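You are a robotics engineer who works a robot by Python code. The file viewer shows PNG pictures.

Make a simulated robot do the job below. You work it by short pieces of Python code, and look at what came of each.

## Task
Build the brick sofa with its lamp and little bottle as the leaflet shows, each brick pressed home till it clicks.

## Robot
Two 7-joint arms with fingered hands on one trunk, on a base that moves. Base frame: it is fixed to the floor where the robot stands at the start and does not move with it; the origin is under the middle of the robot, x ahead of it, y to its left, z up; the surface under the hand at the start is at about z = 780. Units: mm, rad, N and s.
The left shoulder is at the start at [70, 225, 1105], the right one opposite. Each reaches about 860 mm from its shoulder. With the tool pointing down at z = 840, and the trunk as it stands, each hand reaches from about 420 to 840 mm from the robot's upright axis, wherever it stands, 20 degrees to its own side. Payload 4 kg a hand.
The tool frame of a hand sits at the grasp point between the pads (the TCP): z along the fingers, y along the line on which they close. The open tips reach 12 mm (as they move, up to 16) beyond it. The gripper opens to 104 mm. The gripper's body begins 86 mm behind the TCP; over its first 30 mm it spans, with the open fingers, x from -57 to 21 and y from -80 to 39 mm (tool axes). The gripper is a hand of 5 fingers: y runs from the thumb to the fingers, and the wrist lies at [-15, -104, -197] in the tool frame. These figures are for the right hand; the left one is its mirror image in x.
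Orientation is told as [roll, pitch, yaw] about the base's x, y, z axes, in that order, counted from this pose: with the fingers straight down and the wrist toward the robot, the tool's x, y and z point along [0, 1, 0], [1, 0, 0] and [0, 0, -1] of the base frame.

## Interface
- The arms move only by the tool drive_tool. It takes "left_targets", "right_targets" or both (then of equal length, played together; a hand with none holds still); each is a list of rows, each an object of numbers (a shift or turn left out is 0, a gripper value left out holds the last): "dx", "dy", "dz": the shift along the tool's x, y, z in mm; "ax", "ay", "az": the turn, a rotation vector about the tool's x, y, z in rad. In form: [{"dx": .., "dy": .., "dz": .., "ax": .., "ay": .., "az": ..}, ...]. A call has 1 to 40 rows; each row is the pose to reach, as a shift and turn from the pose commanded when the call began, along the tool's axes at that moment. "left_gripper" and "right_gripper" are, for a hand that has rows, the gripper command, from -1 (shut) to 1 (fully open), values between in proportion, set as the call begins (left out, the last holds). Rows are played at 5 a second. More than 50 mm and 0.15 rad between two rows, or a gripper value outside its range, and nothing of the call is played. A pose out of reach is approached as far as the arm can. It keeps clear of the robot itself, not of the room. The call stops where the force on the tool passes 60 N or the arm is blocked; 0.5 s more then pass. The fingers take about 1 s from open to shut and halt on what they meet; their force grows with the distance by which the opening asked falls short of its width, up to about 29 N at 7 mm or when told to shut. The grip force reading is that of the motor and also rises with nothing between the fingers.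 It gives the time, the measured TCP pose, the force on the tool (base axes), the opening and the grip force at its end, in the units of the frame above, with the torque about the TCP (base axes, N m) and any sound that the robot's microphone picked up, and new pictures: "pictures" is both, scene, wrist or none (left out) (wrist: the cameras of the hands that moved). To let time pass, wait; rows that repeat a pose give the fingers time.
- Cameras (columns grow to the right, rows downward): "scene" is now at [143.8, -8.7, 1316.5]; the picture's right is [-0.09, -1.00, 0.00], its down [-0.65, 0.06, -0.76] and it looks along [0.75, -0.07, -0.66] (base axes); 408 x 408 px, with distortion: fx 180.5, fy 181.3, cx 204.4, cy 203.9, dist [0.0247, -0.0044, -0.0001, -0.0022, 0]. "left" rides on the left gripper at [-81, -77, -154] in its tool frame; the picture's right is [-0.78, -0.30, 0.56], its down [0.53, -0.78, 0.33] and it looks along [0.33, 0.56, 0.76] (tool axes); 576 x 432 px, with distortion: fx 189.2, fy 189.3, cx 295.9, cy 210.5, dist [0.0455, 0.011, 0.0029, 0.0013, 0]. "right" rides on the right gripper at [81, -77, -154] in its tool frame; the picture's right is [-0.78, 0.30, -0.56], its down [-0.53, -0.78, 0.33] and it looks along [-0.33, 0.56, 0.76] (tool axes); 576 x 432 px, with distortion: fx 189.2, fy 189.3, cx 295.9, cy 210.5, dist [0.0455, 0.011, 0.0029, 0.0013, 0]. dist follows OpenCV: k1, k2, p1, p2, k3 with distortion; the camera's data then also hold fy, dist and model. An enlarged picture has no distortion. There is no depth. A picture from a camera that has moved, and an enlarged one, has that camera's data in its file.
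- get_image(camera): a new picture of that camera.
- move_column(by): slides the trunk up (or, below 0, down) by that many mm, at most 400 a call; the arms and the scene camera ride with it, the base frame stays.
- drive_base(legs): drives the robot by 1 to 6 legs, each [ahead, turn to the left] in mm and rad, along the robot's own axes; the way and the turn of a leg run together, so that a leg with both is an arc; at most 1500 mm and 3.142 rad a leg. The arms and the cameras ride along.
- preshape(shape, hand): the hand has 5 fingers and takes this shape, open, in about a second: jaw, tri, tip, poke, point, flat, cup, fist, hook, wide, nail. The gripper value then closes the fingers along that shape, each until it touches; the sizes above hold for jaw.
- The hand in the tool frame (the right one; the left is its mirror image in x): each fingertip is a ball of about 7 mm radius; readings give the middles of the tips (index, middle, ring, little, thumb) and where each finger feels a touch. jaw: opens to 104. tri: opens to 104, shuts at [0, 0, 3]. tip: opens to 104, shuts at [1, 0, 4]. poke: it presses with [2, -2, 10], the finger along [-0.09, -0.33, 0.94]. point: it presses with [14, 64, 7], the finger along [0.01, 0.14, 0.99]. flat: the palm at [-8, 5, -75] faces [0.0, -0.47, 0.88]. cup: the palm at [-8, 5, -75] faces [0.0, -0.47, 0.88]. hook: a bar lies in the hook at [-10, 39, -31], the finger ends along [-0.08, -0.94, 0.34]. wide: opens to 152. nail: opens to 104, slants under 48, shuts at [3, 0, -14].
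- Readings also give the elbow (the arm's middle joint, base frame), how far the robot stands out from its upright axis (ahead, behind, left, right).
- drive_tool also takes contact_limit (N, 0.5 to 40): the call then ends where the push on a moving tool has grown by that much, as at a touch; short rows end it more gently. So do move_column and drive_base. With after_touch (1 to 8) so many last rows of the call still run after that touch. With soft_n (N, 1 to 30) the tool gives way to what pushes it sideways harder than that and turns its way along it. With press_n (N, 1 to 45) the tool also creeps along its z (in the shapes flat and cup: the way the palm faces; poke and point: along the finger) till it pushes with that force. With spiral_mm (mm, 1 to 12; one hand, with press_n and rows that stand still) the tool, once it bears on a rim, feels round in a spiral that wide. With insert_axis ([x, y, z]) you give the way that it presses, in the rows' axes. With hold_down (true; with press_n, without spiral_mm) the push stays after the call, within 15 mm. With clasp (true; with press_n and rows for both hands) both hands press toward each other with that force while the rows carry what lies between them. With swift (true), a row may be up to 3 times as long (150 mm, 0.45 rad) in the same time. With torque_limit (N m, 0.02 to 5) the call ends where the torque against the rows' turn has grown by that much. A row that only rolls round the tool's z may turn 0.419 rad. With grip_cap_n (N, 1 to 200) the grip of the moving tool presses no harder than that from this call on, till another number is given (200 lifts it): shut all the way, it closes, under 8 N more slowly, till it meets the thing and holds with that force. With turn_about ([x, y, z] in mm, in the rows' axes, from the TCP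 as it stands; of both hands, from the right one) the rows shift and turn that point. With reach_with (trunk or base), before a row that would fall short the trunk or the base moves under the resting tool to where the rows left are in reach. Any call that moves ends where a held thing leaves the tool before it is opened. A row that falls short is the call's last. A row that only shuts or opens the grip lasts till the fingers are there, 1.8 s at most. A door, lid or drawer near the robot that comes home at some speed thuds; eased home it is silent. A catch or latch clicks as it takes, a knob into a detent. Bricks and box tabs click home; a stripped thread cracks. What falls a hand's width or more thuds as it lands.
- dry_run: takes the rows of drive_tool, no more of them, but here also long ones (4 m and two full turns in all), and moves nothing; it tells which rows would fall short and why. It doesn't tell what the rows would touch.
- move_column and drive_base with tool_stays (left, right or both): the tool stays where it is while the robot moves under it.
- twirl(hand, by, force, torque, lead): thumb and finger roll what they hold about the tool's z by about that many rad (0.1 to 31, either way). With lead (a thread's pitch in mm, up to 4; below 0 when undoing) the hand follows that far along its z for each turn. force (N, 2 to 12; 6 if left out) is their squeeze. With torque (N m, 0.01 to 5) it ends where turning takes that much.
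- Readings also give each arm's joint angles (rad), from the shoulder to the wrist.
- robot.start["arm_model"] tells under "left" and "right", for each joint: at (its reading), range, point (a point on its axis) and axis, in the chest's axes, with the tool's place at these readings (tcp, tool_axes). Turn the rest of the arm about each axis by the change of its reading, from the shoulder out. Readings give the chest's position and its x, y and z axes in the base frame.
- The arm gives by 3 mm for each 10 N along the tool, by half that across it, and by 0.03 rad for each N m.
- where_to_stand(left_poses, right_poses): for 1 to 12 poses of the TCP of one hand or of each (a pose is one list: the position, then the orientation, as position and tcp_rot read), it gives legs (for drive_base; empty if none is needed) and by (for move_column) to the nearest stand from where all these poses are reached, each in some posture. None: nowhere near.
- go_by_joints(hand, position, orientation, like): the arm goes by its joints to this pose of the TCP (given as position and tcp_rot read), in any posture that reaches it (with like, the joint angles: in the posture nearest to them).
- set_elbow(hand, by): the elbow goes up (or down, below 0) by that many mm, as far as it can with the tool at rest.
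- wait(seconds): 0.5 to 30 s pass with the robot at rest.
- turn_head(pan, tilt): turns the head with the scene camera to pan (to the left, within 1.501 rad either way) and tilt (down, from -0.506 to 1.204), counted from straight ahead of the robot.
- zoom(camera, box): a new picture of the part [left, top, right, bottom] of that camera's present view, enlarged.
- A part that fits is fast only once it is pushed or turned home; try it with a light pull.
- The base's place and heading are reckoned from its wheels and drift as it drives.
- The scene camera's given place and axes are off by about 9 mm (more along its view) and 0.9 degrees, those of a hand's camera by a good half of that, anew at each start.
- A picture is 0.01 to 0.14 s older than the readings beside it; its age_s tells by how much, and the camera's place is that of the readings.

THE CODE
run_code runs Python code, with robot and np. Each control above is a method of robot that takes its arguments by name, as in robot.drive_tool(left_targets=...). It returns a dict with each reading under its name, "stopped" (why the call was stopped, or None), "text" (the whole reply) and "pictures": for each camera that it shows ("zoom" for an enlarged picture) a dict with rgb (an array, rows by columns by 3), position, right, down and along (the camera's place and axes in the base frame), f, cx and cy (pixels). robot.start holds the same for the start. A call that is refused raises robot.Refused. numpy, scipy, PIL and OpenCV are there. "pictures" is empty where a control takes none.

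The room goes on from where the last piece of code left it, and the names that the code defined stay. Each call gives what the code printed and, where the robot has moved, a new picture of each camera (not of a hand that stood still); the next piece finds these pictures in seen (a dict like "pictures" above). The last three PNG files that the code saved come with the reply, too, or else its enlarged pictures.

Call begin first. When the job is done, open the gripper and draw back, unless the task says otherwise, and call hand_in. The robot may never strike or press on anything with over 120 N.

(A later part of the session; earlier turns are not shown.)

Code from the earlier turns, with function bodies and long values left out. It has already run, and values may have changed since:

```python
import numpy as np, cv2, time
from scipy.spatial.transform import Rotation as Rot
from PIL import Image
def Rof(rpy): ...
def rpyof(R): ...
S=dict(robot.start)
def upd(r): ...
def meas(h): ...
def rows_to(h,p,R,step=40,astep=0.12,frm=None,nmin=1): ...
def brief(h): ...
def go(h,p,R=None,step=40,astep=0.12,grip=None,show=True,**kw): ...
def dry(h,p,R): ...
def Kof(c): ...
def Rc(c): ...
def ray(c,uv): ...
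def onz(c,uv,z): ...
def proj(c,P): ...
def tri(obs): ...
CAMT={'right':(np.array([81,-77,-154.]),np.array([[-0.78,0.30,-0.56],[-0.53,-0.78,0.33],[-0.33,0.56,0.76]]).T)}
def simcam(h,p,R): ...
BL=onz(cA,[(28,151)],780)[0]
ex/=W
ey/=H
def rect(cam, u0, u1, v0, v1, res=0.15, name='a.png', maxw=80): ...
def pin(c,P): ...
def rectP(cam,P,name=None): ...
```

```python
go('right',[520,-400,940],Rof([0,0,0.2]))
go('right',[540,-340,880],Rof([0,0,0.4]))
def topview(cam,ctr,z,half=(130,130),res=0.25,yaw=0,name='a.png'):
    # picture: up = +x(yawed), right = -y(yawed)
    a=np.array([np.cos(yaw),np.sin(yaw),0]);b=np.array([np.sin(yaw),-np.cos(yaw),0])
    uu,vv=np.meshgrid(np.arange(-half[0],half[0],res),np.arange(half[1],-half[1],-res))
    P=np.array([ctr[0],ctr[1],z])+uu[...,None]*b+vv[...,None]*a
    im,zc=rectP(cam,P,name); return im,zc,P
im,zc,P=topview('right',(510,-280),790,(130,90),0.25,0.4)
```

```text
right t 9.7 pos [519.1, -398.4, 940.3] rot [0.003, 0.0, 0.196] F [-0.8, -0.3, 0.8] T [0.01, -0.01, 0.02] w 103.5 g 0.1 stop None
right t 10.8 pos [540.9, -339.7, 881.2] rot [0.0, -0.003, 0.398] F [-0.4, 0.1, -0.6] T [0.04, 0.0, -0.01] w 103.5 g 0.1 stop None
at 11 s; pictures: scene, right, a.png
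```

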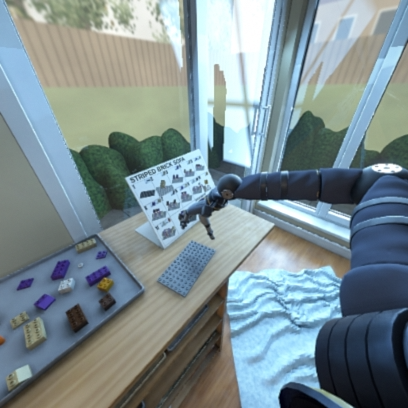

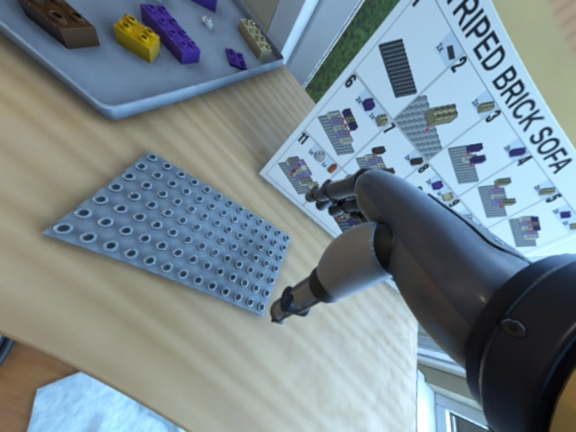

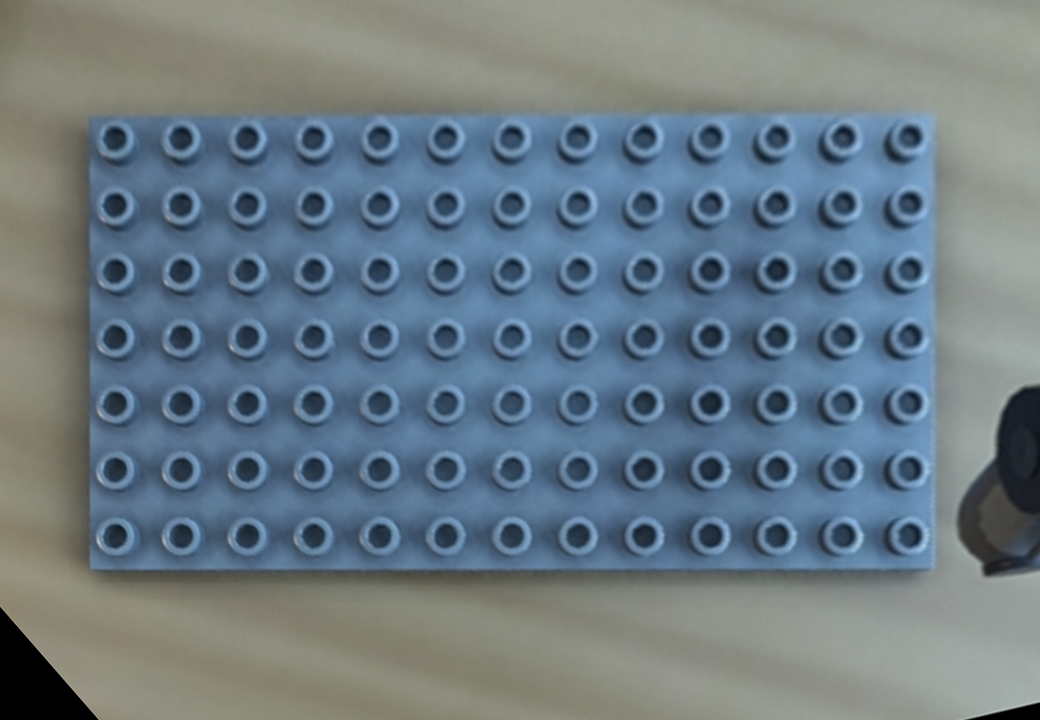

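```python
from scipy.optimize import least_squares
from scipy import ndimage as ndi
def ringscore(im,res,ri=3.0,ro=4.8,wo=0.7):
    g=np.log(im.astype(np.float32).mean(2)+8); g=cv2.GaussianBlur(g,(0,0),0.25/res)
    gx=cv2.Sobel(g,cv2.CV_32F,1,0,ksize=3)/8/res; gy=cv2.Sobel(g,cv2.CV_32F,0,1,ksize=3)/8/res
    m=np.hypot(gx,gy); s=1/(m+0.08); gx*=s; gy*=s
    n=int(6.5/res); y,x=np.mgrid[-n:n+1,-n:n+1]*res; r=np.hypot(x,y)+1e-6
    wi=np.exp(-(r-ri)**2/(2*0.25**2)); wi/=wi.sum(); w2=np.exp(-(r-ro)**2/(2*0.25**2)); w2/=w2.sum()
    w=wi-wo*w2
    return cv2.filter2D(gx,-1,(w*x/r).astype(np.float32))+cv2.filter2D(gy,-1,(w*y/r).astype(np.float32))
def peaks(sc,res,thr=0.35,mind=9):
    mx=ndi.maximum_filter(sc,size=int(mind/res)); ys,xs=np.nonzero((sc==mx)&(sc>thr)); out=[]
    for y,x in zip(ys,xs):
        if 0<y<sc.shape[0]-1 and 0<x<sc.shape[1]-1:
            dx=0.5*(sc[y,x-1]-sc[y,x+1])/(sc[y,x-1]-2*sc[y,x]+sc[y,x+1]-1e-9); dy=0.5*(sc[y-1,x]-sc[y+1,x])/(sc[y-1,x]-2*sc[y,x]+sc[y+1,x]-1e-9)
            out.append((x+dx,y+dy,sc[y,x]))
    return np.array(out).reshape(-1,3)
def px2P(P,pk): return P[0,0]+np.outer(pk[:,0],P[0,1]-P[0,0])+np.outer(pk[:,1],P[1,0]-P[0,0])
for ri,ro in [(2.6,4.6),(2.8,4.6),(2.8,4.8),(3.0,4.8),(3.0,5.0),(3.2,5.0),(2.6,4.4)]:
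    pk=peaks(ringscore(im,0.25,ri,ro),0.25); print(ri,ro,len(pk),np.sort(pk[:,2])[::-1][:91].mean())
pk=peaks(ringscore(im,0.25,2.9,4.8),0.25)
d=im.copy()
for x,y,s in pk: cv2.circle(d,(int(x*16),int(y*16)),int(4.8/0.25*16),(255,0,0),1,cv2.LINE_AA,4)
Image.fromarray(d).save('a.png')
print({k:v for k,v in zc.items() if k!='rgb'})
```

```text
2.6 4.6 165 1.3373399448918772
2.8 4.6 155 1.3588875479750582
2.8 4.8 160 1.3680705513272966
3.0 4.8 148 1.3611063053319743
3.0 5.0 163 1.3266711221946466
3.2 5.0 160 1.2902256682678894
2.6 4.4 156 1.275422025512863
{'position': array([ 438.8, -295.2, 1035.8]), 'right': array([ 0.57, -0.6 ,  0.56]), 'down': array([-0.51, -0.79, -0.33]), 'along': array([ 0.64, -0.09, -0.76]), 'f': 356.1, 'cx': 522.9, 'cy': 169.0, 'age_s': 0.027}
at 11 s; pictures: a.png
```

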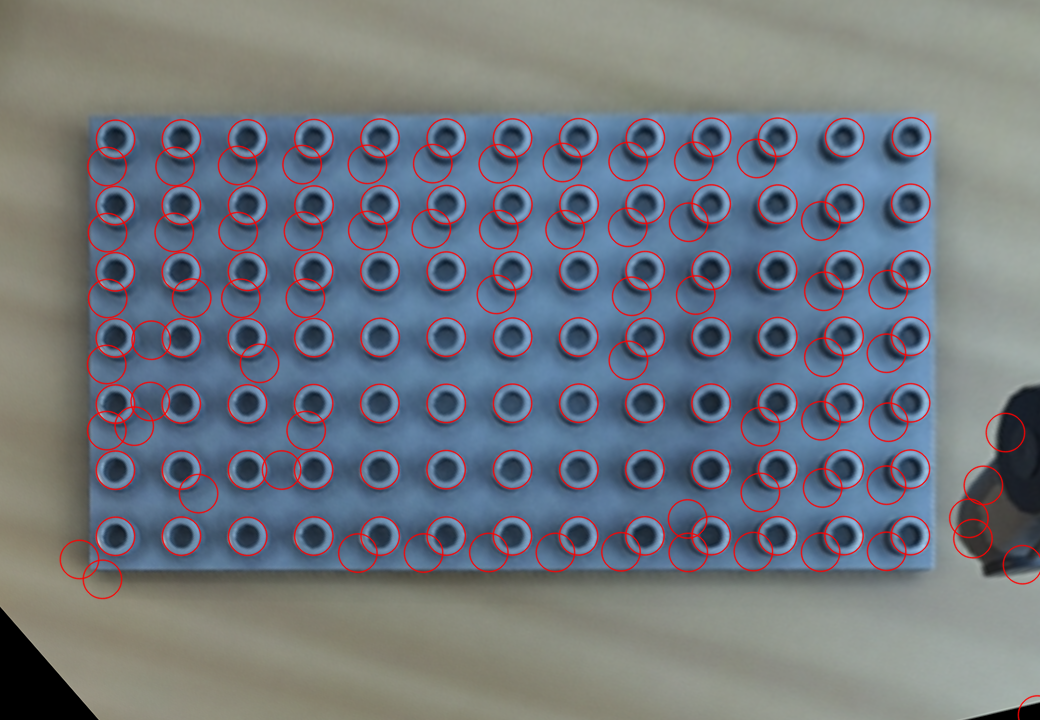

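```python
VIEWS=[]
def grabplate(h='right',ctr=(510,-280),z=795,half=(135,90),yaw=0.4):
    im,zc,P=topview(h,ctr,z,half,0.25,yaw,None)
    pk=peaks(ringscore(im,0.25,2.8,4.75),0.25,0.85)
    W_=px2P(P,pk); mx,my=pin(zc,W_)
    v=dict(h=h,c={k:zc[k] for k in zc if k!='rgb'},uv=np.c_[mx,my].astype(float),W=W_,s=pk[:,2],tool=meas(h),q=list(S[h+'_joint angles']),im=im)
    return v
upd(robot.wait(seconds=0.5)); VIEWS.append(grabplate()); print(len(VIEWS[-1]['uv']))
for p,rpy in [([510,-350,850],[0,0,0.4]),([480,-380,900],[0,0,-0.1]),([440,-370,880],[0,0,-0.6]),([520,-330,930],[0,0.25,0.3]),([520,-300,870],[0,0,0.9])]:
    d=robot.dry_run(right_targets=rows_to('right',p,Rof(rpy),150,0.4))['text']
    if not d.startswith('every'): print(p,rpy,d[:200]); continue
    go('right',p,Rof(rpy)); upd(robot.wait(seconds=0.7)); VIEWS.append(grabplate()); print(len(VIEWS[-1]['uv']))
Image.fromarray(np.vstack([np.hstack([cv2.resize(v['im'],(540,360)) for v in (VIEWS*2)[i:i+2]]) for i in (0,2,4)])).save('a.png')
```

```text
91
right t 12.2 pos [508.9, -350.3, 851.3] rot [-0.001, -0.003, 0.407] F [-0.5, 0.5, 0.0] T [0.0, 0.02, 0.02] w 103.5 g 0.1 stop None
91
right t 14.3 pos [480.1, -378.3, 899.5] rot [-0.005, 0.003, -0.102] F [0.0, 0.7, -0.2] T [-0.01, 0.01, 0.02] w 103.5 g 0.1 stop None
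91
right t 16.3 pos [439.0, -370.5, 879.6] rot [0.003, -0.003, -0.6] F [-0.8, 0.8, -0.2] T [0.01, 0.05, 0.0] w 103.5 g 0.1 stop None
91
right t 19.1 pos [520.4, -330.1, 929.1] rot [0.005, 0.25, 0.297] F [-0.3, 0.9, -0.3] T [-0.01, -0.01, 0.03] w 103.5 g 0.0 stop None
91
[520, -300, 870] [0, 0, 0.9] right hand would fall short: row 1, 2 (row 1: joint 7 at its end (1 is at the shoulder); short by 10.0 mm and 0.122 rad; another posture of the arm reaches the last pose; with reach_with the robot loo
at 20 s; pictures: scene, right, a.png
```

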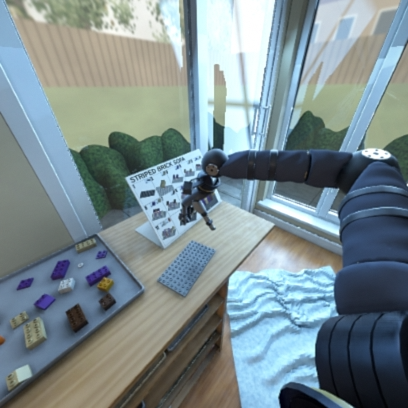

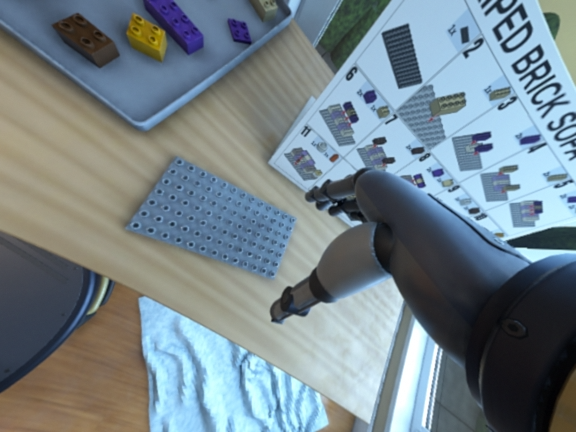

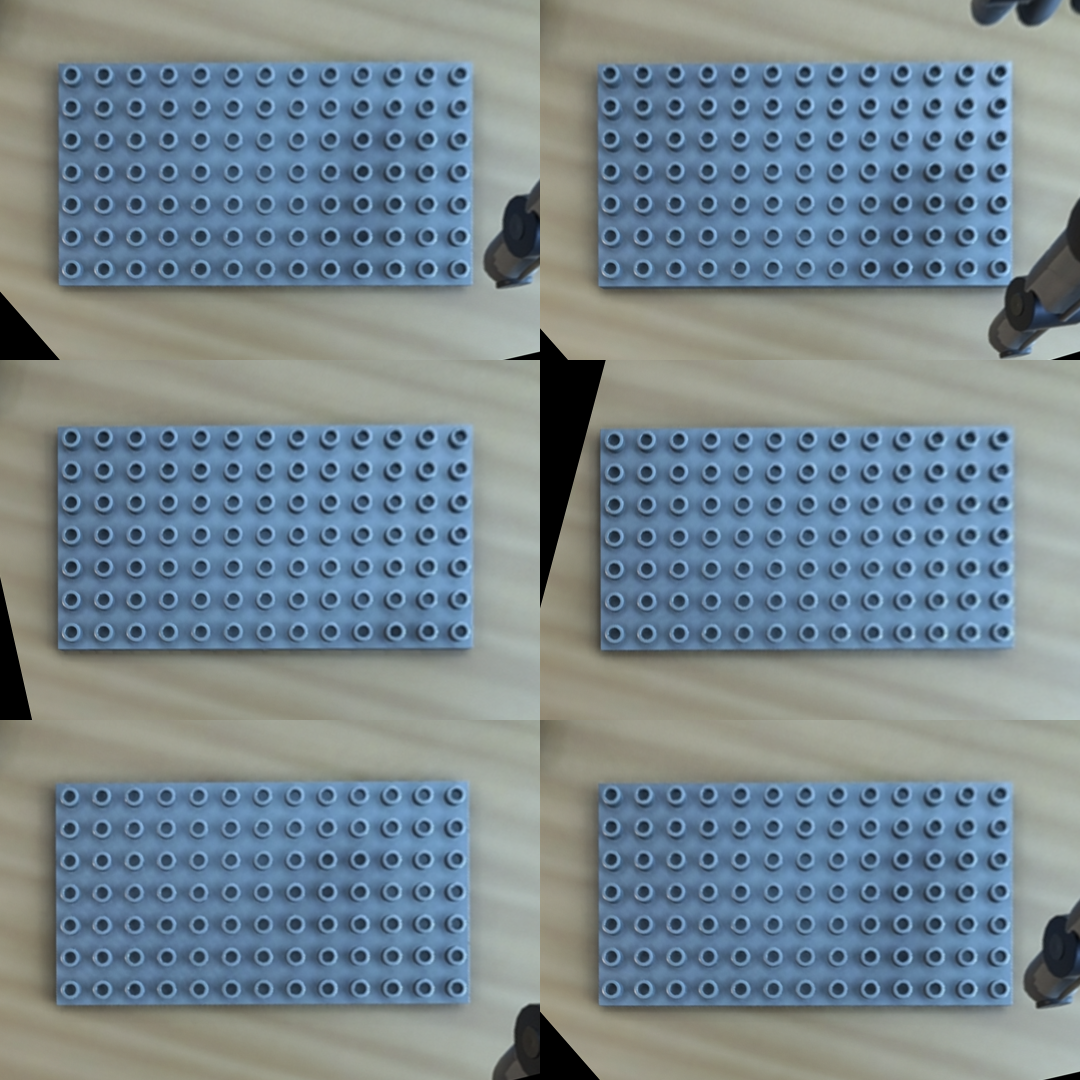

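```python
PL=dict(x=507.,y=-280.,z=795.,yaw=0.4,pitch=16.)
def plate_axes(pl=None):
    pl=pl or PL; y=pl['yaw']; return np.array([np.sin(y),-np.cos(y),0]),np.array([np.cos(y),np.sin(y),0])
def stud(i,j,pl=None,dz=0):
    pl=pl or PL; b,a=plate_axes(pl); i=np.asarray(i,float);j=np.asarray(j,float)
    return np.array([pl['x'],pl['y'],pl['z']+dz])+(i[...,None]-6)*pl['pitch']*b+(j[...,None]-3)*pl['pitch']*a
def label(v):
    b,a=plate_axes(); W_=v['W']; m=W_.mean(0) if len(W_)==91 else np.array([PL['x'],PL['y'],0])
    i=(W_-m)@b/16+6; j=(W_-m)@a/16+3; ok=(abs(i-i.round())<.3)&(abs(j-j.round())<.3)&(i>-.5)&(i<12.5)&(j>-.5)&(j<6.5)
    v['ij']=np.c_[i.round(),j.round()][ok]; v['uvl']=v['uv'][ok]
COR={'right':np.zeros(6),'left':np.zeros(6)}
def fixcam(c,h,cor=None):
    cor=COR[h] if cor is None else cor
    M=Rc(c); U,_,Vt=np.linalg.svd(M); M=U@Vt; c=dict(c)
    c['position']=np.array(c['position'])+M@cor[:3]; M=M@Rot.from_rotvec(cor[3:6]).as_matrix()
    c['right'],c['down'],c['along']=M.T; return c
def calib(views,h='right',fitpitch=False,pr=True):
    for v in views: label(v)
    def res(x):
        pl=dict(x=x[6],y=x[7],z=x[8],yaw=x[9],pitch=x[10] if fitpitch else 16.); out=[]
        for v in views:
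            c=fixcam(v['c'],h,x[:6]); Wp=stud(v['ij'][:,0],v['ij'][:,1],pl)
            out.append((onz(c,v['uvl'],pl['z'])-Wp)[:,:2])
        return out
    f=lambda x: np.r_[np.concatenate(res(x)).ravel(),x[:3]/5*0.5,x[3:6]/0.009*0.5]
    s=least_squares(f,np.r_[COR[h],PL['x'],PL['y'],PL['z'],PL['yaw'],16.],x_scale=[1,1,1,.003,.003,.003,1,1,1,.01,.1],loss='soft_l1',f_scale=0.5)
    if pr:
        print('cor',s.x[:3],s.x[3:6]*1000,'plate',s.x[6:9],round(s.x[9],4),round(s.x[10],3))
        for r_ in res(s.x): print(len(r_),r_.mean(0),r_.std(0))
    return s.x
x=calib(VIEWS); x=calib(VIEWS,fitpitch=True)
for v in VIEWS:
    p,R=v['tool']; print(R.T@(v['c']['position']-p),Rot.from_matrix(CAMT['right'][1].T@R.T@Rc(v['c'])).as_rotvec()*1000)
```

```text
cor [-4.48  0.21 -1.69] [-14.61  13.8   17.08] plate [ 509.58 -277.06  797.42] 0.3798 16.0
91 [0.1  0.17] [0.17 0.21]
91 [ 0.14 -0.37] [0.22 0.17]
91 [-0.36  0.04] [0.13 0.21]
91 [ 0.16 -0.11] [0.2  0.24]
91 [-0.05  0.21] [0.22 0.13]
cor [-4.43  0.42 -2.08] [-13.31  14.09  16.75] plate [ 509.73 -277.01  797.1 ] 0.3807 16.047
91 [0.05 0.14] [0.18 0.21]
91 [ 0.2  -0.34] [0.25 0.17]
91 [-0.35  0.06] [0.14 0.21]
91 [ 0.15 -0.12] [0.21 0.25]
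91 [-0.05  0.19] [0.21 0.14]
[  80.55  -76.32 -154.73] [-0.24  2.08  1.81]
[  80.98  -75.25 -154.83] [-0.69 -0.37 -1.36]
[  81.16  -76.32 -155.48] [2.18 1.42 1.14]
[  81.68  -75.49 -154.39] [ 5.3   0.54 -0.56]
[  81.52  -78.03 -155.66] [ 0.45 -1.1  -0.07]
at 20 s; pictures: none, as the robot has not moved
```

```python
import copy
V2=[]
for v in VIEWS:
    w=dict(v); c=dict(v['c']); p,R=v['tool']; c['position']=p+R@CAMT['right'][0]; M=R@CAMT['right'][1]; c['right'],c['down'],c['along']=M.T; w['c']=c; V2.append(w)
x=calib(V2)
for i in range(3):
    upd(robot.wait(seconds=0.5)); c=robot.get_image(camera='right')['pictures']['right']; print(S['right_position'],S['right_tcp_rot'],c['position'],S['right_joint angles'],S['chest position'],S['robot x, y, heading'])
print(robot.get_image(camera='right')['text'])
```

```text
cor [-10.05   3.98   6.7 ] [ 2.82  2.93 -1.74] plate [ 508.16 -274.35  786.54] 0.4056 16.0
91 [0.26 0.18] [0.14 0.09]
91 [-0.01 -0.34] [0.29 0.2 ]
91 [-0.41  0.15] [0.08 0.13]
91 [ 0.15 -0.12] [0.1  0.18]
91 [-0.01  0.06] [0.09 0.16]
[522.1, -329.2, 928.3] [0.003, 0.251, 0.299] [ 463.1 -262.6 1098.8] [2.039, 1.147, -2.032, 1.799, -1.52, 1.124, -2.803] [1.1, 1.7, 1104.5] [2.0, -2.1, -0.003]
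[522.1, -329.2, 928.3] [0.002, 0.252, 0.297] [ 463.1 -262.6 1098.8] [2.039, 1.148, -2.032, 1.799, -1.52, 1.124, -2.803] [1.1, 1.7, 1104.5] [2.0, -2.1, -0.003]
[522.1, -329.2, 928.3] [0.002, 0.252, 0.297] [ 463.1 -262.6 1098.8] [2.039, 1.148, -2.032, 1.799, -1.52, 1.124, -2.803] [1.1, 1.7, 1104.5] [2.0, -2.1, -0.003]
taken
at 21 s; pictures: scene
```

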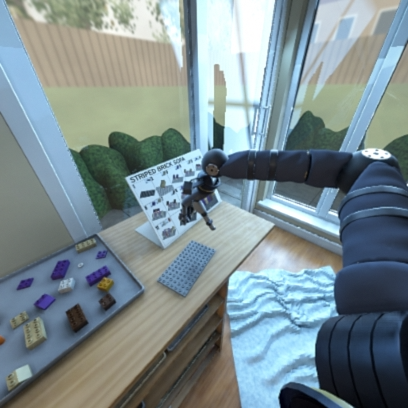

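```python
AM=robot.start['arm_model']
def fk(h,q,chest=None,full=False):
    m=AM[h]; R=np.eye(3); t=np.zeros(3); pts=[]; axs=[]
    for a,pt,q0,qq in zip(m['axis'],m['point'],m['at'],q):
        a=np.array(a)/np.linalg.norm(a); pt=np.array(pt); pts.append(R@pt+t); axs.append(R@a)
        Ri=Rot.from_rotvec(a*(qq-q0)).as_matrix(); t=t+R@(pt-Ri@pt); R=R@Ri
    cp=np.array(S['chest position']) if chest is None else np.array(chest); CA=np.array(S['chest axes']).T
    p=cp+CA@(R@np.array(m['tcp'])+t); Rt=CA@R@np.array(m['tool_axes']).T
    return (p,Rt,[cp+CA@x for x in pts],[CA@x for x in axs]) if full else (p,Rt)
def ik(h,p,R,q0,chest=None,wq=1.0):
    lo,hi=np.array(AM[h]['range']).T
    def f(q):
        pp,RR=fk(h,q,chest); return np.r_[pp-p,300*Rot.from_matrix(RR@R.T).as_rotvec(),wq*(q-q0)]
    s=least_squares(f,np.clip(q0,lo+.01,hi-.01),bounds=(lo,hi)); return s.x,np.linalg.norm(s.fun[:6])
for v in VIEWS:
    p,R=fk('right',v['q']); print(p-v['tool'][0],Rot.from_matrix(R@v['tool'][1].T).as_rotvec()*1000)
go('right',[420,-280,1000],Rof([0,0,0]))
q=np.array(S['right_joint angles']); print(q)
q2=q.copy(); q2[4]+=np.pi; q2[5]*=-1; q2[6]+=np.pi
q2,e=ik('right',np.array([420,-280,1000]),Rof([0,0,0]),q2); print(q2,e)
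for s in np.linspace(0,1,9):
    p,R=fk('right',q+(q2-q)*s); print(p,p+R@CAMT['right'][0])
```

```text
[1.06 2.3  0.18] [ 0.57 -1.7   0.23]
[ 0.67  2.81 -1.15] [-1.14  2.21  1.88]
[ 1.33  1.02 -0.46] [-0.08 -1.53 -0.66]
[ 1.12  2.07 -2.43] [-0.38 -1.55  2.94]
[0.06 1.87 1.78] [ 1.2  -0.42 -1.47]
right t 22.6 pos [418.4, -282.1, 1002.6] rot [-0.004, -0.006, -0.005] F [-0.2, -1.0, 0.4] T [0.0, 0.0, 0.02] w 103.5 g 0.0 stop None
[ 2.28  1.39 -1.94  2.4  -1.8   1.36 -2.1 ]
[ 2.27  1.38 -1.94  2.39  1.34 -1.35  1.04] 9.135752426138722e-05
[ 418.28 -282.67 1002.8 ] [ 340.93 -200.73 1157.08]
[ 385.07 -168.3  1030.44] [ 354.13 -197.47 1216.7 ]
[ 370.07  -97.55 1112.76] [ 387.69 -233.   1246.33]
[ 395.74  -87.78 1202.62] [ 417.78 -276.56 1221.96]
[ 452.74 -127.68 1249.26] [ 416.52 -294.27 1163.05]
[ 507.98 -187.8  1229.51] [ 382.01 -275.51 1115.78]
[ 527.62 -239.62 1157.16] [ 342.4  -237.59 1110.39]
[ 496.12 -269.39 1068.55] [ 328.4  -207.22 1135.65]
[ 420. -280. 1000.] [ 343.02 -199.08 1155.  ]
at 23 s; pictures: scene, right
```

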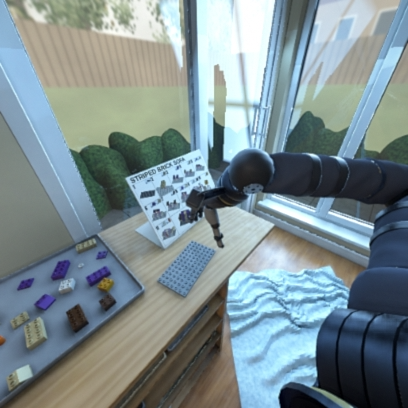

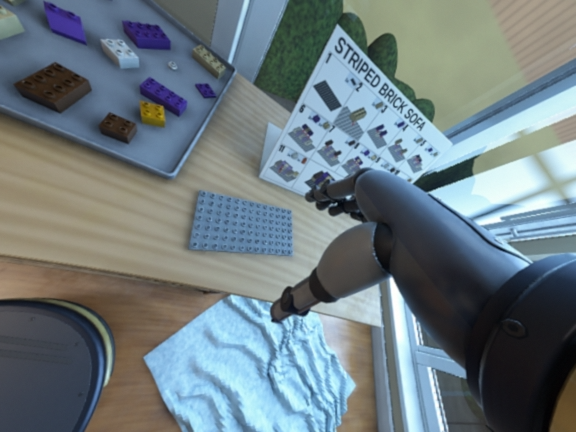

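```python
tgt=np.array([470,-200,1060.])
q3,e=ik('right',tgt,Rof([0,0,0]),np.array([1.6,0.9,-1.2,2.1,1.1,-1.6,0.9])); print(q3,e)
for s in np.linspace(0,1,9):
    p,R=fk('right',q+(q3-q)*s); print(p,p+R@CAMT['right'][0])
try:
    r=upd(robot.go_by_joints(hand='right',position=tgt.tolist(),orientation=[0,0,0],like=q3.tolist())); brief('right'); print(S['right_joint angles'],S['right_elbow'])
except robot.Refused as e: print('refused',e)
```

```text
[ 1.66  0.96 -1.12  2.18  1.3  -1.73  1.13] 0.0017062287780415062
[ 418.28 -282.67 1002.8 ] [ 340.93 -200.73 1157.08]
[ 397.   -150.01 1048.52] [ 357.82 -186.87 1231.84]
[ 384.66  -68.22 1152.8 ] [ 395.98 -213.75 1276.05]
[ 411.77  -56.3  1263.62] [ 436.06 -245.79 1261.59]
[ 475.52  -95.95 1322.71] [ 447.46 -246.59 1208.61]
[ 542.18 -148.86 1303.64] [ 423.3  -210.86 1167.53]
[ 571.97 -184.51 1224.29] [ 390.29 -163.19 1169.19]
[ 544.96 -196.57 1129.06] [ 379.61 -129.97 1197.78]
[ 470. -200. 1060.] [ 393.02 -119.08 1215.  ]
right t 27.2 pos [470.9, -200.0, 1058.7] rot [-0.001, 0.0, 0.001] F [0.5, -0.6, -0.6] T [0.01, -0.01, -0.02] w 103.5 g 0.1 stop None
[1.614, 0.948, -1.077, 2.185, 1.285, -1.751, 1.126] [277.5, -485.6, 1125.5]
at 27 s; pictures: scene, right
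```

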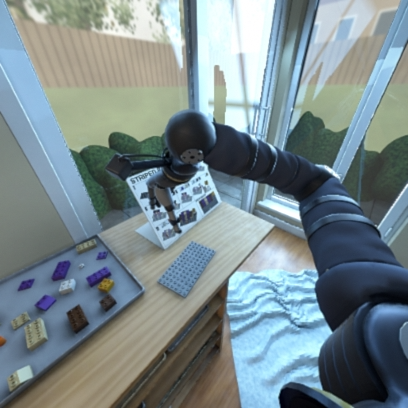

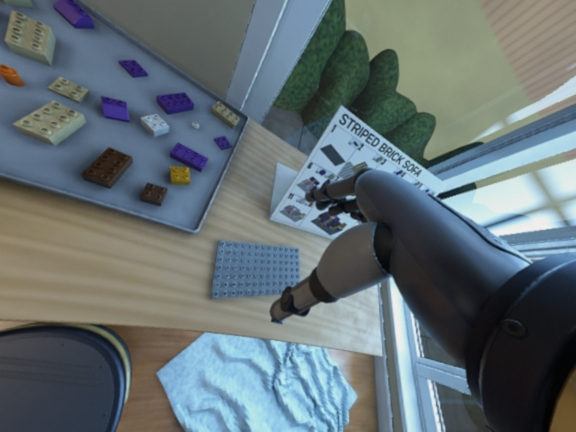

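```python
LFn=np.cross(ex,ey); LFn*=np.sign(-LFn[0])
def handpts(h,p,R):
    s=1 if h=='right' else -1
    pts=[[x*s,y,z] for x in(-58,24) for y in(-68,74) for z in(-129,12)]+[[105*s,-77,-154],[81*s,-105,-154],[81*s,-77,-125],[-15*s,-104,-197]]
    return np.array(p)+np.array(pts)@R.T
def clear(h,p,R):
    P=handpts(h,p,R); return ((P-BL)@LFn).min(), P[:,2].min()-780
def viewpose(h,tgt,rpy,uv,d):
    R=Rof(rpy); c=simcam(h,np.zeros(3),R); return np.array(tgt)-ray(c,[uv])[0]*d-c['position'],R
def trygo(h,p,R,**kw):
    d=robot.dry_run(**{h+'_targets':rows_to(h,p,R,150,0.4)})['text']
    if not d.startswith('every'): print('SKIP',np.round(p),d[:170]); return False
    go(h,p,R,**kw); return True
VIEWS0=VIEWS; VIEWS=[]
for rpy,uv,d in [([0,0,0.4],(220,230),270),([0,0,1.0],(200,240),260),([0,0,1.6],(200,240),270),([0.3,0,1.2],(200,200),260),([-0.35,0,0.4],(200,220),250),([0.35,0.0,0.2],(220,260),260),([0,-0.35,0.4],(180,300),250),([0,0.35,0.4],(220,150),270),([0,0,-0.4],(220,220),270),([0,0,-1.0],(220,230),280)]:
    p,R=viewpose('right',[508,-276,790],rpy,uv,d); cl=clear('right',p,R); print(rpy,p,np.round(cl))
```

```text
[0, 0, 0.4] [ 520.49 -336.99  889.05] [99. 97.]
[0, 0, 1.0] [ 576.63 -307.15  886.37] [28. 94.]
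[0, 0, 1.6] [ 582.06 -265.51  896.04] [ 34. 104.]
[0.3, 0, 1.2] [ 610.41 -345.03  838.98] [-12.  30.]
[-0.35, 0, 0.4] [ 524.4  -327.97  896.08] [100.  97.]
[0.35, 0.0, 0.2] [ 543.48 -343.01  865.71] [72. 55.]
[0, -0.35, 0.4] [ 563.5  -315.05  903.04] [73. 88.]
[0, 0.35, 0.4] [ 495.09 -406.88  872.9 ] [129.  56.]
[0, 0, -0.4] [ 460.57 -329.82  885.59] [154.  94.]
[0, 0, -1.0] [ 448.85 -295.5   898.46] [186. 106.]
at 27 s; pictures: none, as the robot has not moved
```

```python
plan=[([520,-337,889],[0,0,0.4]),([540,-315,880],[0,0,1.0]),([540,-255,885],[0,0,1.6]),([520,-300,900],[-0.3,0,1.1]),([524,-328,896],[-0.35,0,0.4]),([543,-343,870],[0.35,0,0.2]),([560,-315,900],[0,-0.35,0.4]),([495,-400,880],[0,0.35,0.4]),([460,-330,886],[0,0,-0.4]),([449,-295,898],[0,0,-1.0]),([500,-370,850],[0,0,0.0])]
for p,rpy in plan:
    R=Rof(rpy); cl=clear('right',p,R)
    if min(cl)<45: print('close',p,cl); continue
    if trygo('right',p,R):
        upd(robot.wait(seconds=0.7)); VIEWS.append(grabplate(z=791)); print(len(VIEWS[-1]['uv']),S['right_joint angles'])
PL.update(x=508.5,y=-275.5,z=790,yaw=0.4)
x=calib(VIEWS); x=calib(VIEWS+VIEWS0)
```

```text
right t 28.9 pos [518.2, -335.4, 889.3] rot [0.002, -0.003, 0.397] F [-1.5, 0.2, -0.5] T [-0.01, -0.02, -0.02] w 103.5 g 0.1 stop None
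91 [1.141, 1.344, -1.152, 1.943, 1.354, -0.969, 0.22]
right t 31.2 pos [539.9, -315.3, 880.0] rot [0.002, 0.0, 1.008] F [-0.9, -0.7, 0.3] T [-0.01, 0.01, 0.02] w 103.5 g 0.0 stop None
91 [1.18, 1.175, -1.152, 1.637, 1.805, -1.103, -0.658]
right t 33.3 pos [540.4, -255.5, 888.4] rot [-0.002, 0.003, 1.596] F [-0.3, -0.5, -0.7] T [0.02, 0.04, 0.01] w 103.5 g 0.0 stop None
91 [1.258, 0.935, -1.164, 1.45, 1.95, -1.415, -1.136]
right t 35.6 pos [521.9, -300.7, 899.2] rot [-0.297, -0.001, 1.103] F [0.3, -0.8, 0.1] T [0.03, 0.04, 0.01] w 103.5 g 0.0 stop None
91 [1.162, 1.29, -1.141, 1.936, 1.574, -0.948, -0.613]
right t 37.8 pos [524.1, -327.2, 893.6] rot [-0.344, -0.003, 0.399] F [-0.8, 0.9, -0.1] T [0.0, -0.01, -0.01] w 103.5 g 0.1 stop None
91 [1.148, 1.257, -1.169, 2.112, 0.892, -1.168, 0.408]
right t 40.4 pos [543.6, -342.9, 871.9] rot [0.35, 0.0, 0.2] F [-0.2, 0.3, 0.5] T [-0.03, 0.01, 0.02] w 103.5 g 0.1 stop None
86 [1.012, 1.307, -1.08, 1.719, 1.641, -0.846, 0.215]
right t 42.4 pos [559.3, -313.6, 901.1] rot [0.001, -0.348, 0.403] F [0.3, -0.1, 0.2] T [-0.01, 0.01, -0.01] w 103.5 g 0.1 stop None
90 [0.956, 1.372, -1.075, 1.972, 1.147, -0.548, 0.333]
right t 44.8 pos [495.3, -404.0, 878.8] rot [-0.004, 0.35, 0.401] F [1.0, 0.2, -0.4] T [-0.01, 0.02, -0.04] w 103.5 g 0.0 stop None
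91 [1.215, 1.271, -1.155, 1.71, 1.47, -1.361, 0.01]
right t 47.5 pos [461.7, -329.3, 887.2] rot [0.001, 0.001, -0.403] F [0.5, 0.0, 0.4] T [0.04, 0.0, 0.0] w 103.5 g 0.2 stop None
91 [1.114, 1.326, -1.155, 2.292, 0.843, -1.471, 1.36]
right t 50.0 pos [447.0, -295.1, 898.3] rot [-0.002, -0.002, -1.003] F [-0.1, 0.3, -0.3] T [-0.01, -0.02, -0.01] w 103.5 g 0.0 stop None
91 [1.388, 1.037, -1.412, 2.267, 0.946, -1.997, 2.084]
right t 52.9 pos [500.6, -368.9, 850.8] rot [-0.002, 0.002, 0.002] F [0.1, 0.3, -0.2] T [0.0, -0.01, 0.0] w 103.5 g 0.0 stop None
91 [1.274, 1.421, -1.449, 2.046, 1.0, -0.948, 0.803]
cor [-4.91  2.65  4.14] [-5.46 -2.87  6.51] plate [ 509.27 -275.23  790.27] 0.3955 16.0
91 [0.25 0.17] [0.06 0.06]
91 [ 0.15 -0.85] [0.08 0.14]
91 [-0.55  0.08] [0.05 0.04]
91 [-0.21  0.18] [0.05 0.09]
91 [ 1.11 -0.1 ] [0.12 0.08]
35 [-0.69 -1.73] [0.05 0.09]
51 [ 0.44 -0.19] [0.11 0.18]
91 [0.04 0.08] [0.03 0.07]
91 [-0.3  -0.63] [0.11 0.19]
91 [0.23 0.44] [0.05 0.09]
91 [-0.34  0.54] [0.08 0.12]
cor [-6.99  3.77  3.15] [-1.4   5.76  6.04] plate [ 509.07 -275.59  790.86] 0.3966 16.0
91 [0.2  0.27] [0.1  0.14]
91 [ 0.17 -0.83] [0.15 0.09]
91 [-0.39  0.18] [0.18 0.1 ]
91 [-0.27  0.28] [0.15 0.12]
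91 [0.75 0.15] [0.17 0.14]
35 [-0.48 -1.91] [0.11 0.18]
51 [ 0.3  -0.09] [0.12 0.1 ]
91 [-0.06  0.32] [0.14 0.14]
91 [-0.42 -0.3 ] [0.13 0.25]
91 [0.2  0.88] [0.12 0.12]
91 [-0.85  0.86] [0.12 0.14]
91 [ 0.43 -0.55] [0.17 0.16]
91 [ 0.36 -0.59] [0.28 0.18]
91 [-0.12 -0.1 ] [0.24 0.23]
91 [ 0.71 -0.39] [0.23 0.14]
91 [-1.09  0.11] [0.17 0.08]
at 54 s; pictures: scene, right, 135_zoom.png, 140_zoom.png, 145_zoom.png
```

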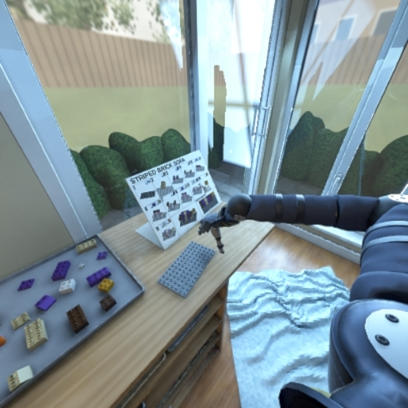

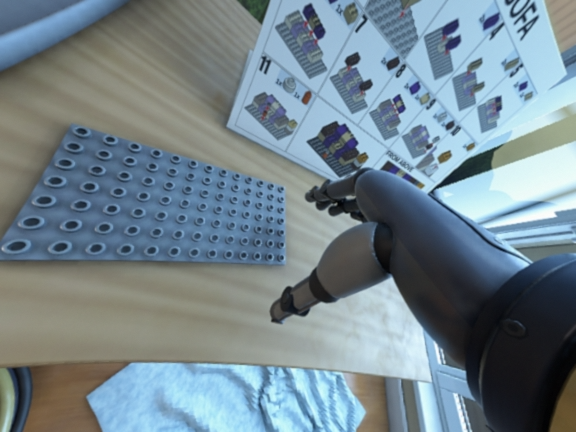

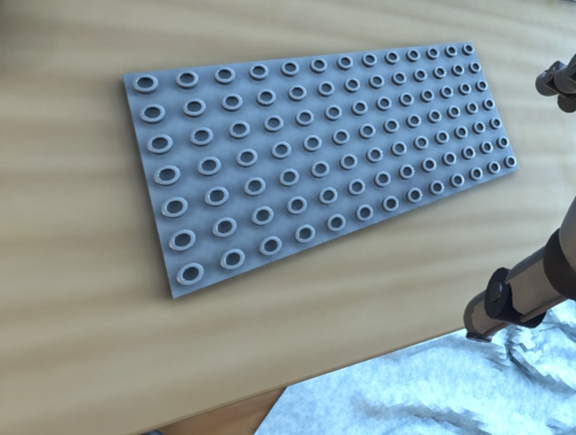

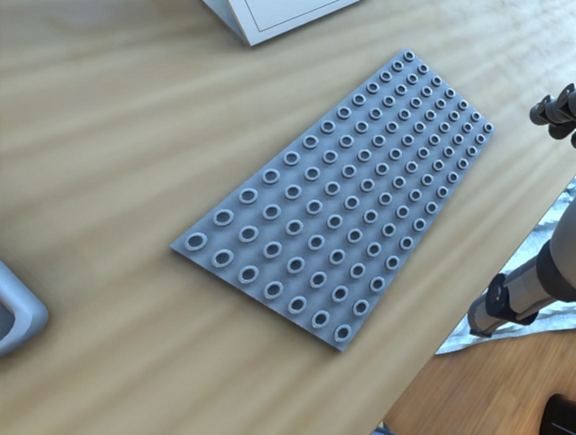

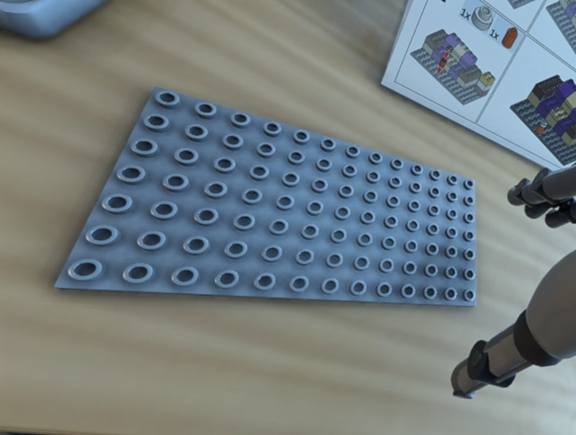

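```python
def label(v):
    b,a=plate_axes(); W_=onz(fixcam(v['c'],v['h']),v['uv'],PL['z']); m=np.array([PL['x'],PL['y'],0])
    i=(W_-m)@b/16+6; j=(W_-m)@a/16+3; ok=(abs(i-i.round())<.3)&(abs(j-j.round())<.3)&(i>-.5)&(i<12.5)&(j>-.5)&(j<6.5)
    v['ij']=np.c_[i.round(),j.round()][ok]; v['uvl']=v['uv'][ok]
COR['right']=x[:6].copy(); PL.update(x=x[6],y=x[7],z=x[8],yaw=x[9])
x=calib(VIEWS,fitpitch=True)
def fromtool(v,h='right'):
    w=dict(v); c=dict(v['c']); p,R=v['tool']; c['position']=p+R@CAMT[h][0]; M=R@CAMT[h][1]; c['right'],c['down'],c['along']=M.T; w['c']=c; return w
U,_,Vt=np.linalg.svd(CAMT['right'][1]); CAMT['right']=(CAMT['right'][0],U@Vt)
x2=calib([fromtool(v) for v in VIEWS],fitpitch=True)
for v in VIEWS:
    p,R=v['tool']; print(R.T@(v['c']['position']-p),Rot.from_matrix(CAMT['right'][1].T@R.T@Rc(v['c'])).as_rotvec()*1000)
```

```text
cor [-5.38  2.91  4.14] [-5.57 -1.77  8.34] plate [ 509.29 -275.28  789.72] 0.3933 16.036
91 [0.22 0.28] [0.07 0.08]
91 [ 0.1  -0.79] [0.06 0.09]
91 [-0.66  0.05] [0.08 0.08]
91 [-0.12  0.19] [0.05 0.05]
91 [ 1.16 -0.11] [0.1  0.06]
86 [-0.8  -1.53] [0.05 0.1 ]
90 [0.49 0.01] [0.1  0.15]
91 [0.07 0.13] [0.04 0.08]
91 [-0.26 -0.55] [0.09 0.14]
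91 [0.28 0.49] [0.07 0.13]
91 [-0.32  0.69] [0.07 0.08]
cor [-3.72  3.15  5.69] [-1.46 -8.71  3.44] plate [ 508.11 -275.36  791.31] 0.4003 15.9
91 [ 0.08 -0.63] [0.1  0.11]
91 [0.27 0.29] [0.13 0.09]
91 [-0.41 -0.12] [0.22 0.15]
91 [-0.03 -0.31] [0.11 0.2 ]
91 [-0.52 -0.17] [0.33 0.29]
86 [ 0.1  -0.43] [0.13 0.12]
90 [0.65 0.87] [0.2  0.27]
91 [0.17 0.39] [0.14 0.11]
91 [-0.43 -0.37] [0.06 0.09]
91 [0.07 0.28] [0.07 0.08]
91 [-0.03  0.34] [0.14 0.25]
[  80.37  -75.62 -155.03] [ 2.11 -2.54  1.45]
[  79.69  -77.75 -155.12] [1.11 0.81 0.71]
[  79.88  -76.83 -153.37] [2.56 2.37 0.45]
[  80.1   -75.48 -153.98] [ 0.41 -1.99  0.54]
[  79.55  -75.1  -155.6 ] [ 2.46 -1.36  0.44]
[  79.65  -77.17 -155.82] [1.32 2.14 0.62]
[  79.32  -76.55 -154.25] [ 1.02  1.54 -0.16]
[  80.27  -76.25 -155.48] [-1.24 -1.42 -0.52]
[  81.11  -76.06 -155.29] [ 0.54 -0.66  0.75]
[  81.98  -76.25 -154.22] [ 0.76 -0.8  -0.73]
[  80.79  -75.91 -154.11] [ 0.37 -0.69 -0.54]
at 54 s; pictures: none, as the robot has not moved
```

```python
allv=VIEWS+VIEWS0
def orth(M): U,_,Vt=np.linalg.svd(M); return U@Vt
tn=np.mean([v['tool'][1].T@(v['c']['position']-v['tool'][0]) for v in allv],0); Rn=orth(np.mean([v['tool'][1].T@Rc(v['c']) for v in allv],0))
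NOM={'right':(tn,Rn)}; print(tn)
def toolest(c,tool,h='right'):
    tn,Rn=NOM[h]; R2=orth(Rc(c))@Rn.T; R=orth(R2+tool[1]); p2=np.array(c['position'])-R@tn
    return (p2+tool[0])/2,R
def setpose(c,p,M):
    c=dict(c); c['position']=np.array(p); c['right'],c['down'],c['along']=M.T; return c
def bundle(views,h='right',sp=0.4,sr=0.0015):
    for v in views: label(v); v['te']=toolest(v['c'],v['tool'],h)
    tn,Rn=NOM[h]
    def parts(x):
        pl=dict(x=x[6],y=x[7],z=x[8],yaw=x[9],pitch=16.); out=[]
        t=tn+x[:3]; M=Rn@Rot.from_rotvec(x[3:6]).as_matrix()
        for k,v in enumerate(views):
            d=x[10+6*k:16+6*k]; p=v['te'][0]+d[:3]; R=Rot.from_rotvec(d[3:]).as_matrix()@v['te'][1]
            c=setpose(v['c'],p+R@t,R@M); mx,my=pin(c,stud(v['ij'][:,0],v['ij'][:,1],pl)) if False else (None,None)
            out.append((onz(c,v['uvl'],pl['z'])-stud(v['ij'][:,0],v['ij'][:,1],pl))[:,:2])
        return out,t,M
    def f(x):
        d=x[10:].reshape(-1,6)
        return np.r_[np.concatenate(parts(x)[0]).ravel()/0.25,(d[:,:3]/sp).ravel(),(d[:,3:]/sr).ravel(),x[:3]/5,x[3:6]/0.009]
    x0=np.r_[np.zeros(6),PL['x'],PL['y'],PL['z'],PL['yaw'],np.zeros(6*len(views))]
    s=least_squares(f,x0,x_scale=np.r_[[1,1,1,.003,.003,.003,1,1,1,.01],[1,1,1,.003,.003,.003]*len(views)])
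    out,t,M=parts(s.x); cov=np.linalg.inv(s.jac.T@s.jac)
    print('t',t,'rot',s.x[3:6]*1000,'plate',s.x[6:9],round(s.x[9],4),'sd',np.sqrt(np.diag(cov))[:10]*[1,1,1,1e3,1e3,1e3,1,1,1,1e3])
    for k,o in enumerate(out): print(o.std(0),s.x[10+6*k:13+6*k],s.x[13+6*k:16+6*k]*1000)
    return t,M,s.x
t,M,x=bundle(allv)
MOUNT={'right':(t,M)}; PL.update(x=x[6],y=x[7],z=x[8],yaw=x[9])
```

```text
[  80.54  -76.27 -154.84]
t [  81.61  -78.18 -147.38] rot [-2.49 -3.24  2.98] plate [ 508.56 -275.37  790.21] 0.3996 sd [0.25 0.22 0.54 1.25 0.79 1.56 0.18 0.19 0.54 1.99]
[0.03 0.04] [-0.31  0.08  0.45] [0.35 0.72 0.34]
[0.04 0.04] [-0.2   0.06  0.13] [ 0.46 -0.26 -0.37]
[0.04 0.04] [0.43 0.05 0.07] [ 0.57 -0.9  -0.73]
[0.04 0.04] [ 0.15  0.01 -0.26] [ 0.37  0.73 -0.33]
[0.04 0.05] [-0.4   0.37  0.71] [-0.49  1.11  0.89]
[0.04 0.06] [0.21 0.61 0.38] [ 0.61 -1.11  0.24]
[0.04 0.03] [-0.37 -0.38 -0.41] [-0.74  0.74 -0.45]
[0.04 0.05] [-0.08 -0.79  0.36] [-0.11 -0.37 -0.04]
[0.03 0.03] [ 0.22  0.21 -0.16] [ 0.06 -0.28  0.1 ]
[0.04 0.04] [-0.34 -0.37  0.34] [-0.64  0.7   0.13]
[0.04 0.05] [ 0.32 -0.72 -0.21] [-0.86  0.13 -0.4 ]
[0.04 0.04] [-0.36  0.23 -0.41] [0.4  0.28 0.41]
[0.04 0.05] [-0.19  0.7  -0.67] [0.23 0.71 0.5 ]
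[0.04 0.05] [ 0.65 -0.02 -0.52] [-0.19 -0.55  0.19]
[0.04 0.06] [ 0.06  0.11 -0.04] [ 0.88  0.12 -0.13]
[0.03 0.04] [ 0.2  -0.15  0.24] [-0.19 -0.51 -1.22]
at 54 s; pictures: none, as the robot has not moved
```

```python
def truecam(c,h='right',tool=None):
    p,R=toolest(c,tool or meas(h),h); t,M=MOUNT[h]; c=setpose(c,p+R@t,R@M); c['tool']=(p,R); return c
def getcam(h='right'):
    return truecam(robot.get_image(camera=h)['pictures'][h],h)
def zoomP(h,P,c=None,pad=3):
    c=c or getcam(h); uv=proj(c,np.array(P).reshape(-1,3)); H_,W_=c['rgb'].shape[:2]
    box=[int(max(0,uv[:,0].min()-pad)),int(max(0,uv[:,1].min()-pad)),int(min(W_,uv[:,0].max()+pad)),int(min(H_,uv[:,1].max()+pad))]
    z=robot.zoom(camera=h,box=box)['pictures']['zoom']
    z=setpose(z,c['position'],Rc(c)); z['tool']=c['tool']; return z
def grid(ctr,z,half,res,yaw):
    a=np.array([np.cos(yaw),np.sin(yaw),0]);b=np.array([np.sin(yaw),-np.cos(yaw),0])
    uu,vv=np.meshgrid(np.arange(-half[0],half[0],res),np.arange(half[1],-half[1],-res))
    return np.array([ctr[0],ctr[1],z])+uu[...,None]*b+vv[...,None]*a
def warp(z,P): mx,my=pin(z,P); return cv2.remap(z['rgb'],mx,my,cv2.INTER_CUBIC)
def tv(h,ctr,z,half=(60,60),res=0.2,yaw=0,name=None,c=None):
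    P=grid(ctr,z,half,res,yaw); zc=zoomP(h,P[::10,::10],c); im=warp(zc,P)
    if name: Image.fromarray(im).save(name)
    return im,zc,P
trygo('left',[400,430,980],Rof([0,0,0.3]))
trygo('right',[480,-200,940],Rof([0,0,0.2]))
trygo('right',[660,0,930],Rof([0,0,0.3]))
upd(robot.turn_head(pan=0.0,tilt=0.8))
im,zc,P=tv('right',(610,130),803,(270,210),0.5,0,'a.png')
```

```text
left t 55.0 pos [403.1, 429.0, 982.6] rot [-0.001, 0.002, 0.295] F [-0.5, 0.3, 0.7] T [0.0, 0.01, -0.01] w 103.5 g 0.1 stop None
right t 56.4 pos [481.0, -199.3, 936.8] rot [-0.003, 0.001, 0.195] F [-0.4, 0.2, 0.3] T [-0.02, 0.01, 0.02] w 103.5 g 0.0 stop None
right t 58.9 pos [659.2, -0.3, 932.1] rot [0.005, -0.004, 0.307] F [0.3, 0.0, 0.0] T [-0.03, 0.02, 0.0] w 103.5 g 0.0 stop None
at 60 s; pictures: scene, right, left, a.png
```

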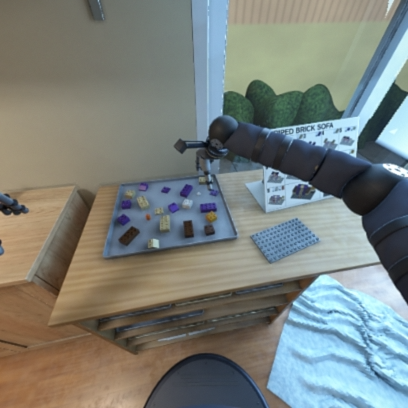

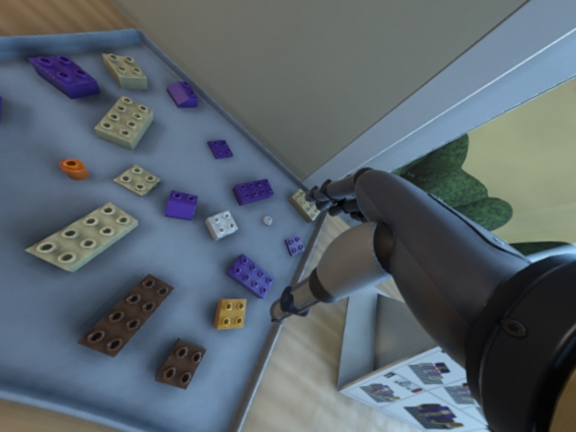

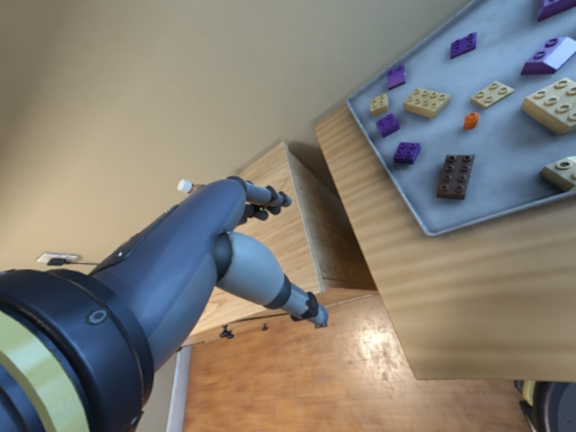

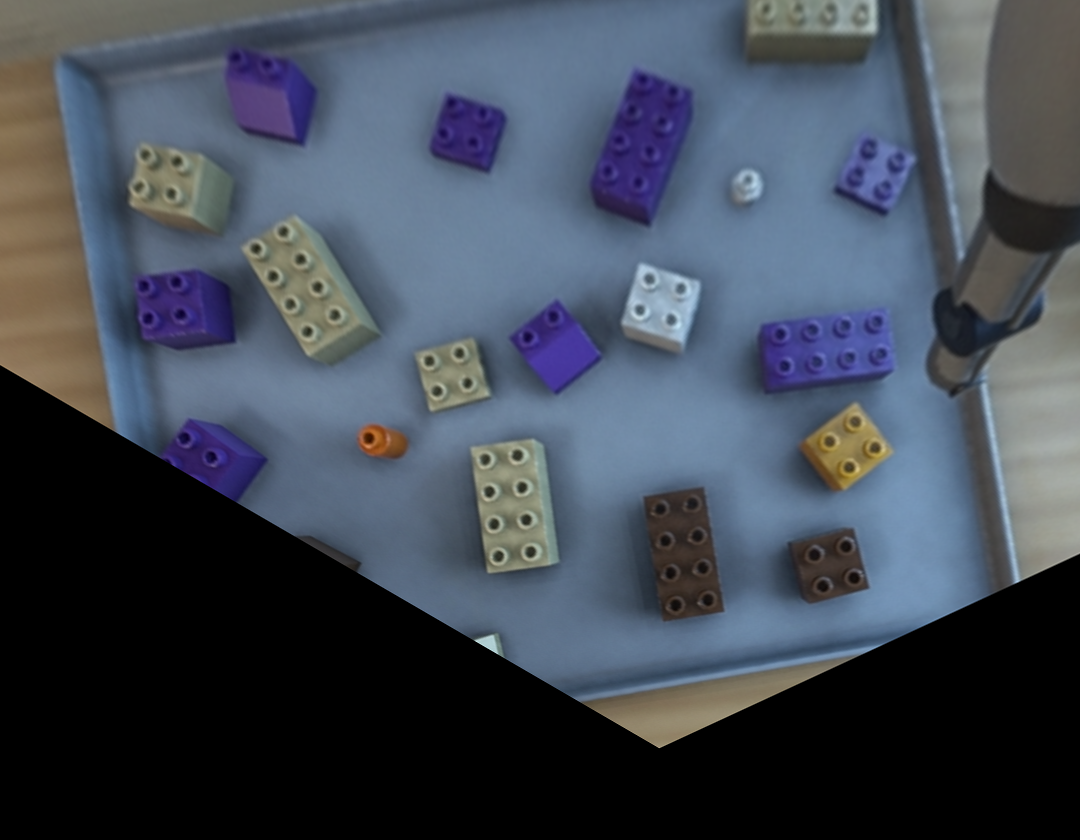

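```python
T1=zc
trygo('right',[560,100,940],Rof([0,0,0.6]))
upd(robot.wait(seconds=0.5))
im,T2,P=tv('right',(640,140),803,(270,230),0.5,0,'a.png')
print(S['right_joint angles'])
```

```text
right t 61.7 pos [559.9, 105.1, 942.1] rot [0.001, -0.004, 0.595] F [1.1, -0.3, 0.1] T [-0.02, -0.01, -0.01] w 103.5 g 0.0 stop None
[1.494, 0.178, -1.415, 1.553, 1.033, -1.246, 0.813]
at 62 s; pictures: scene, right, a.png
```

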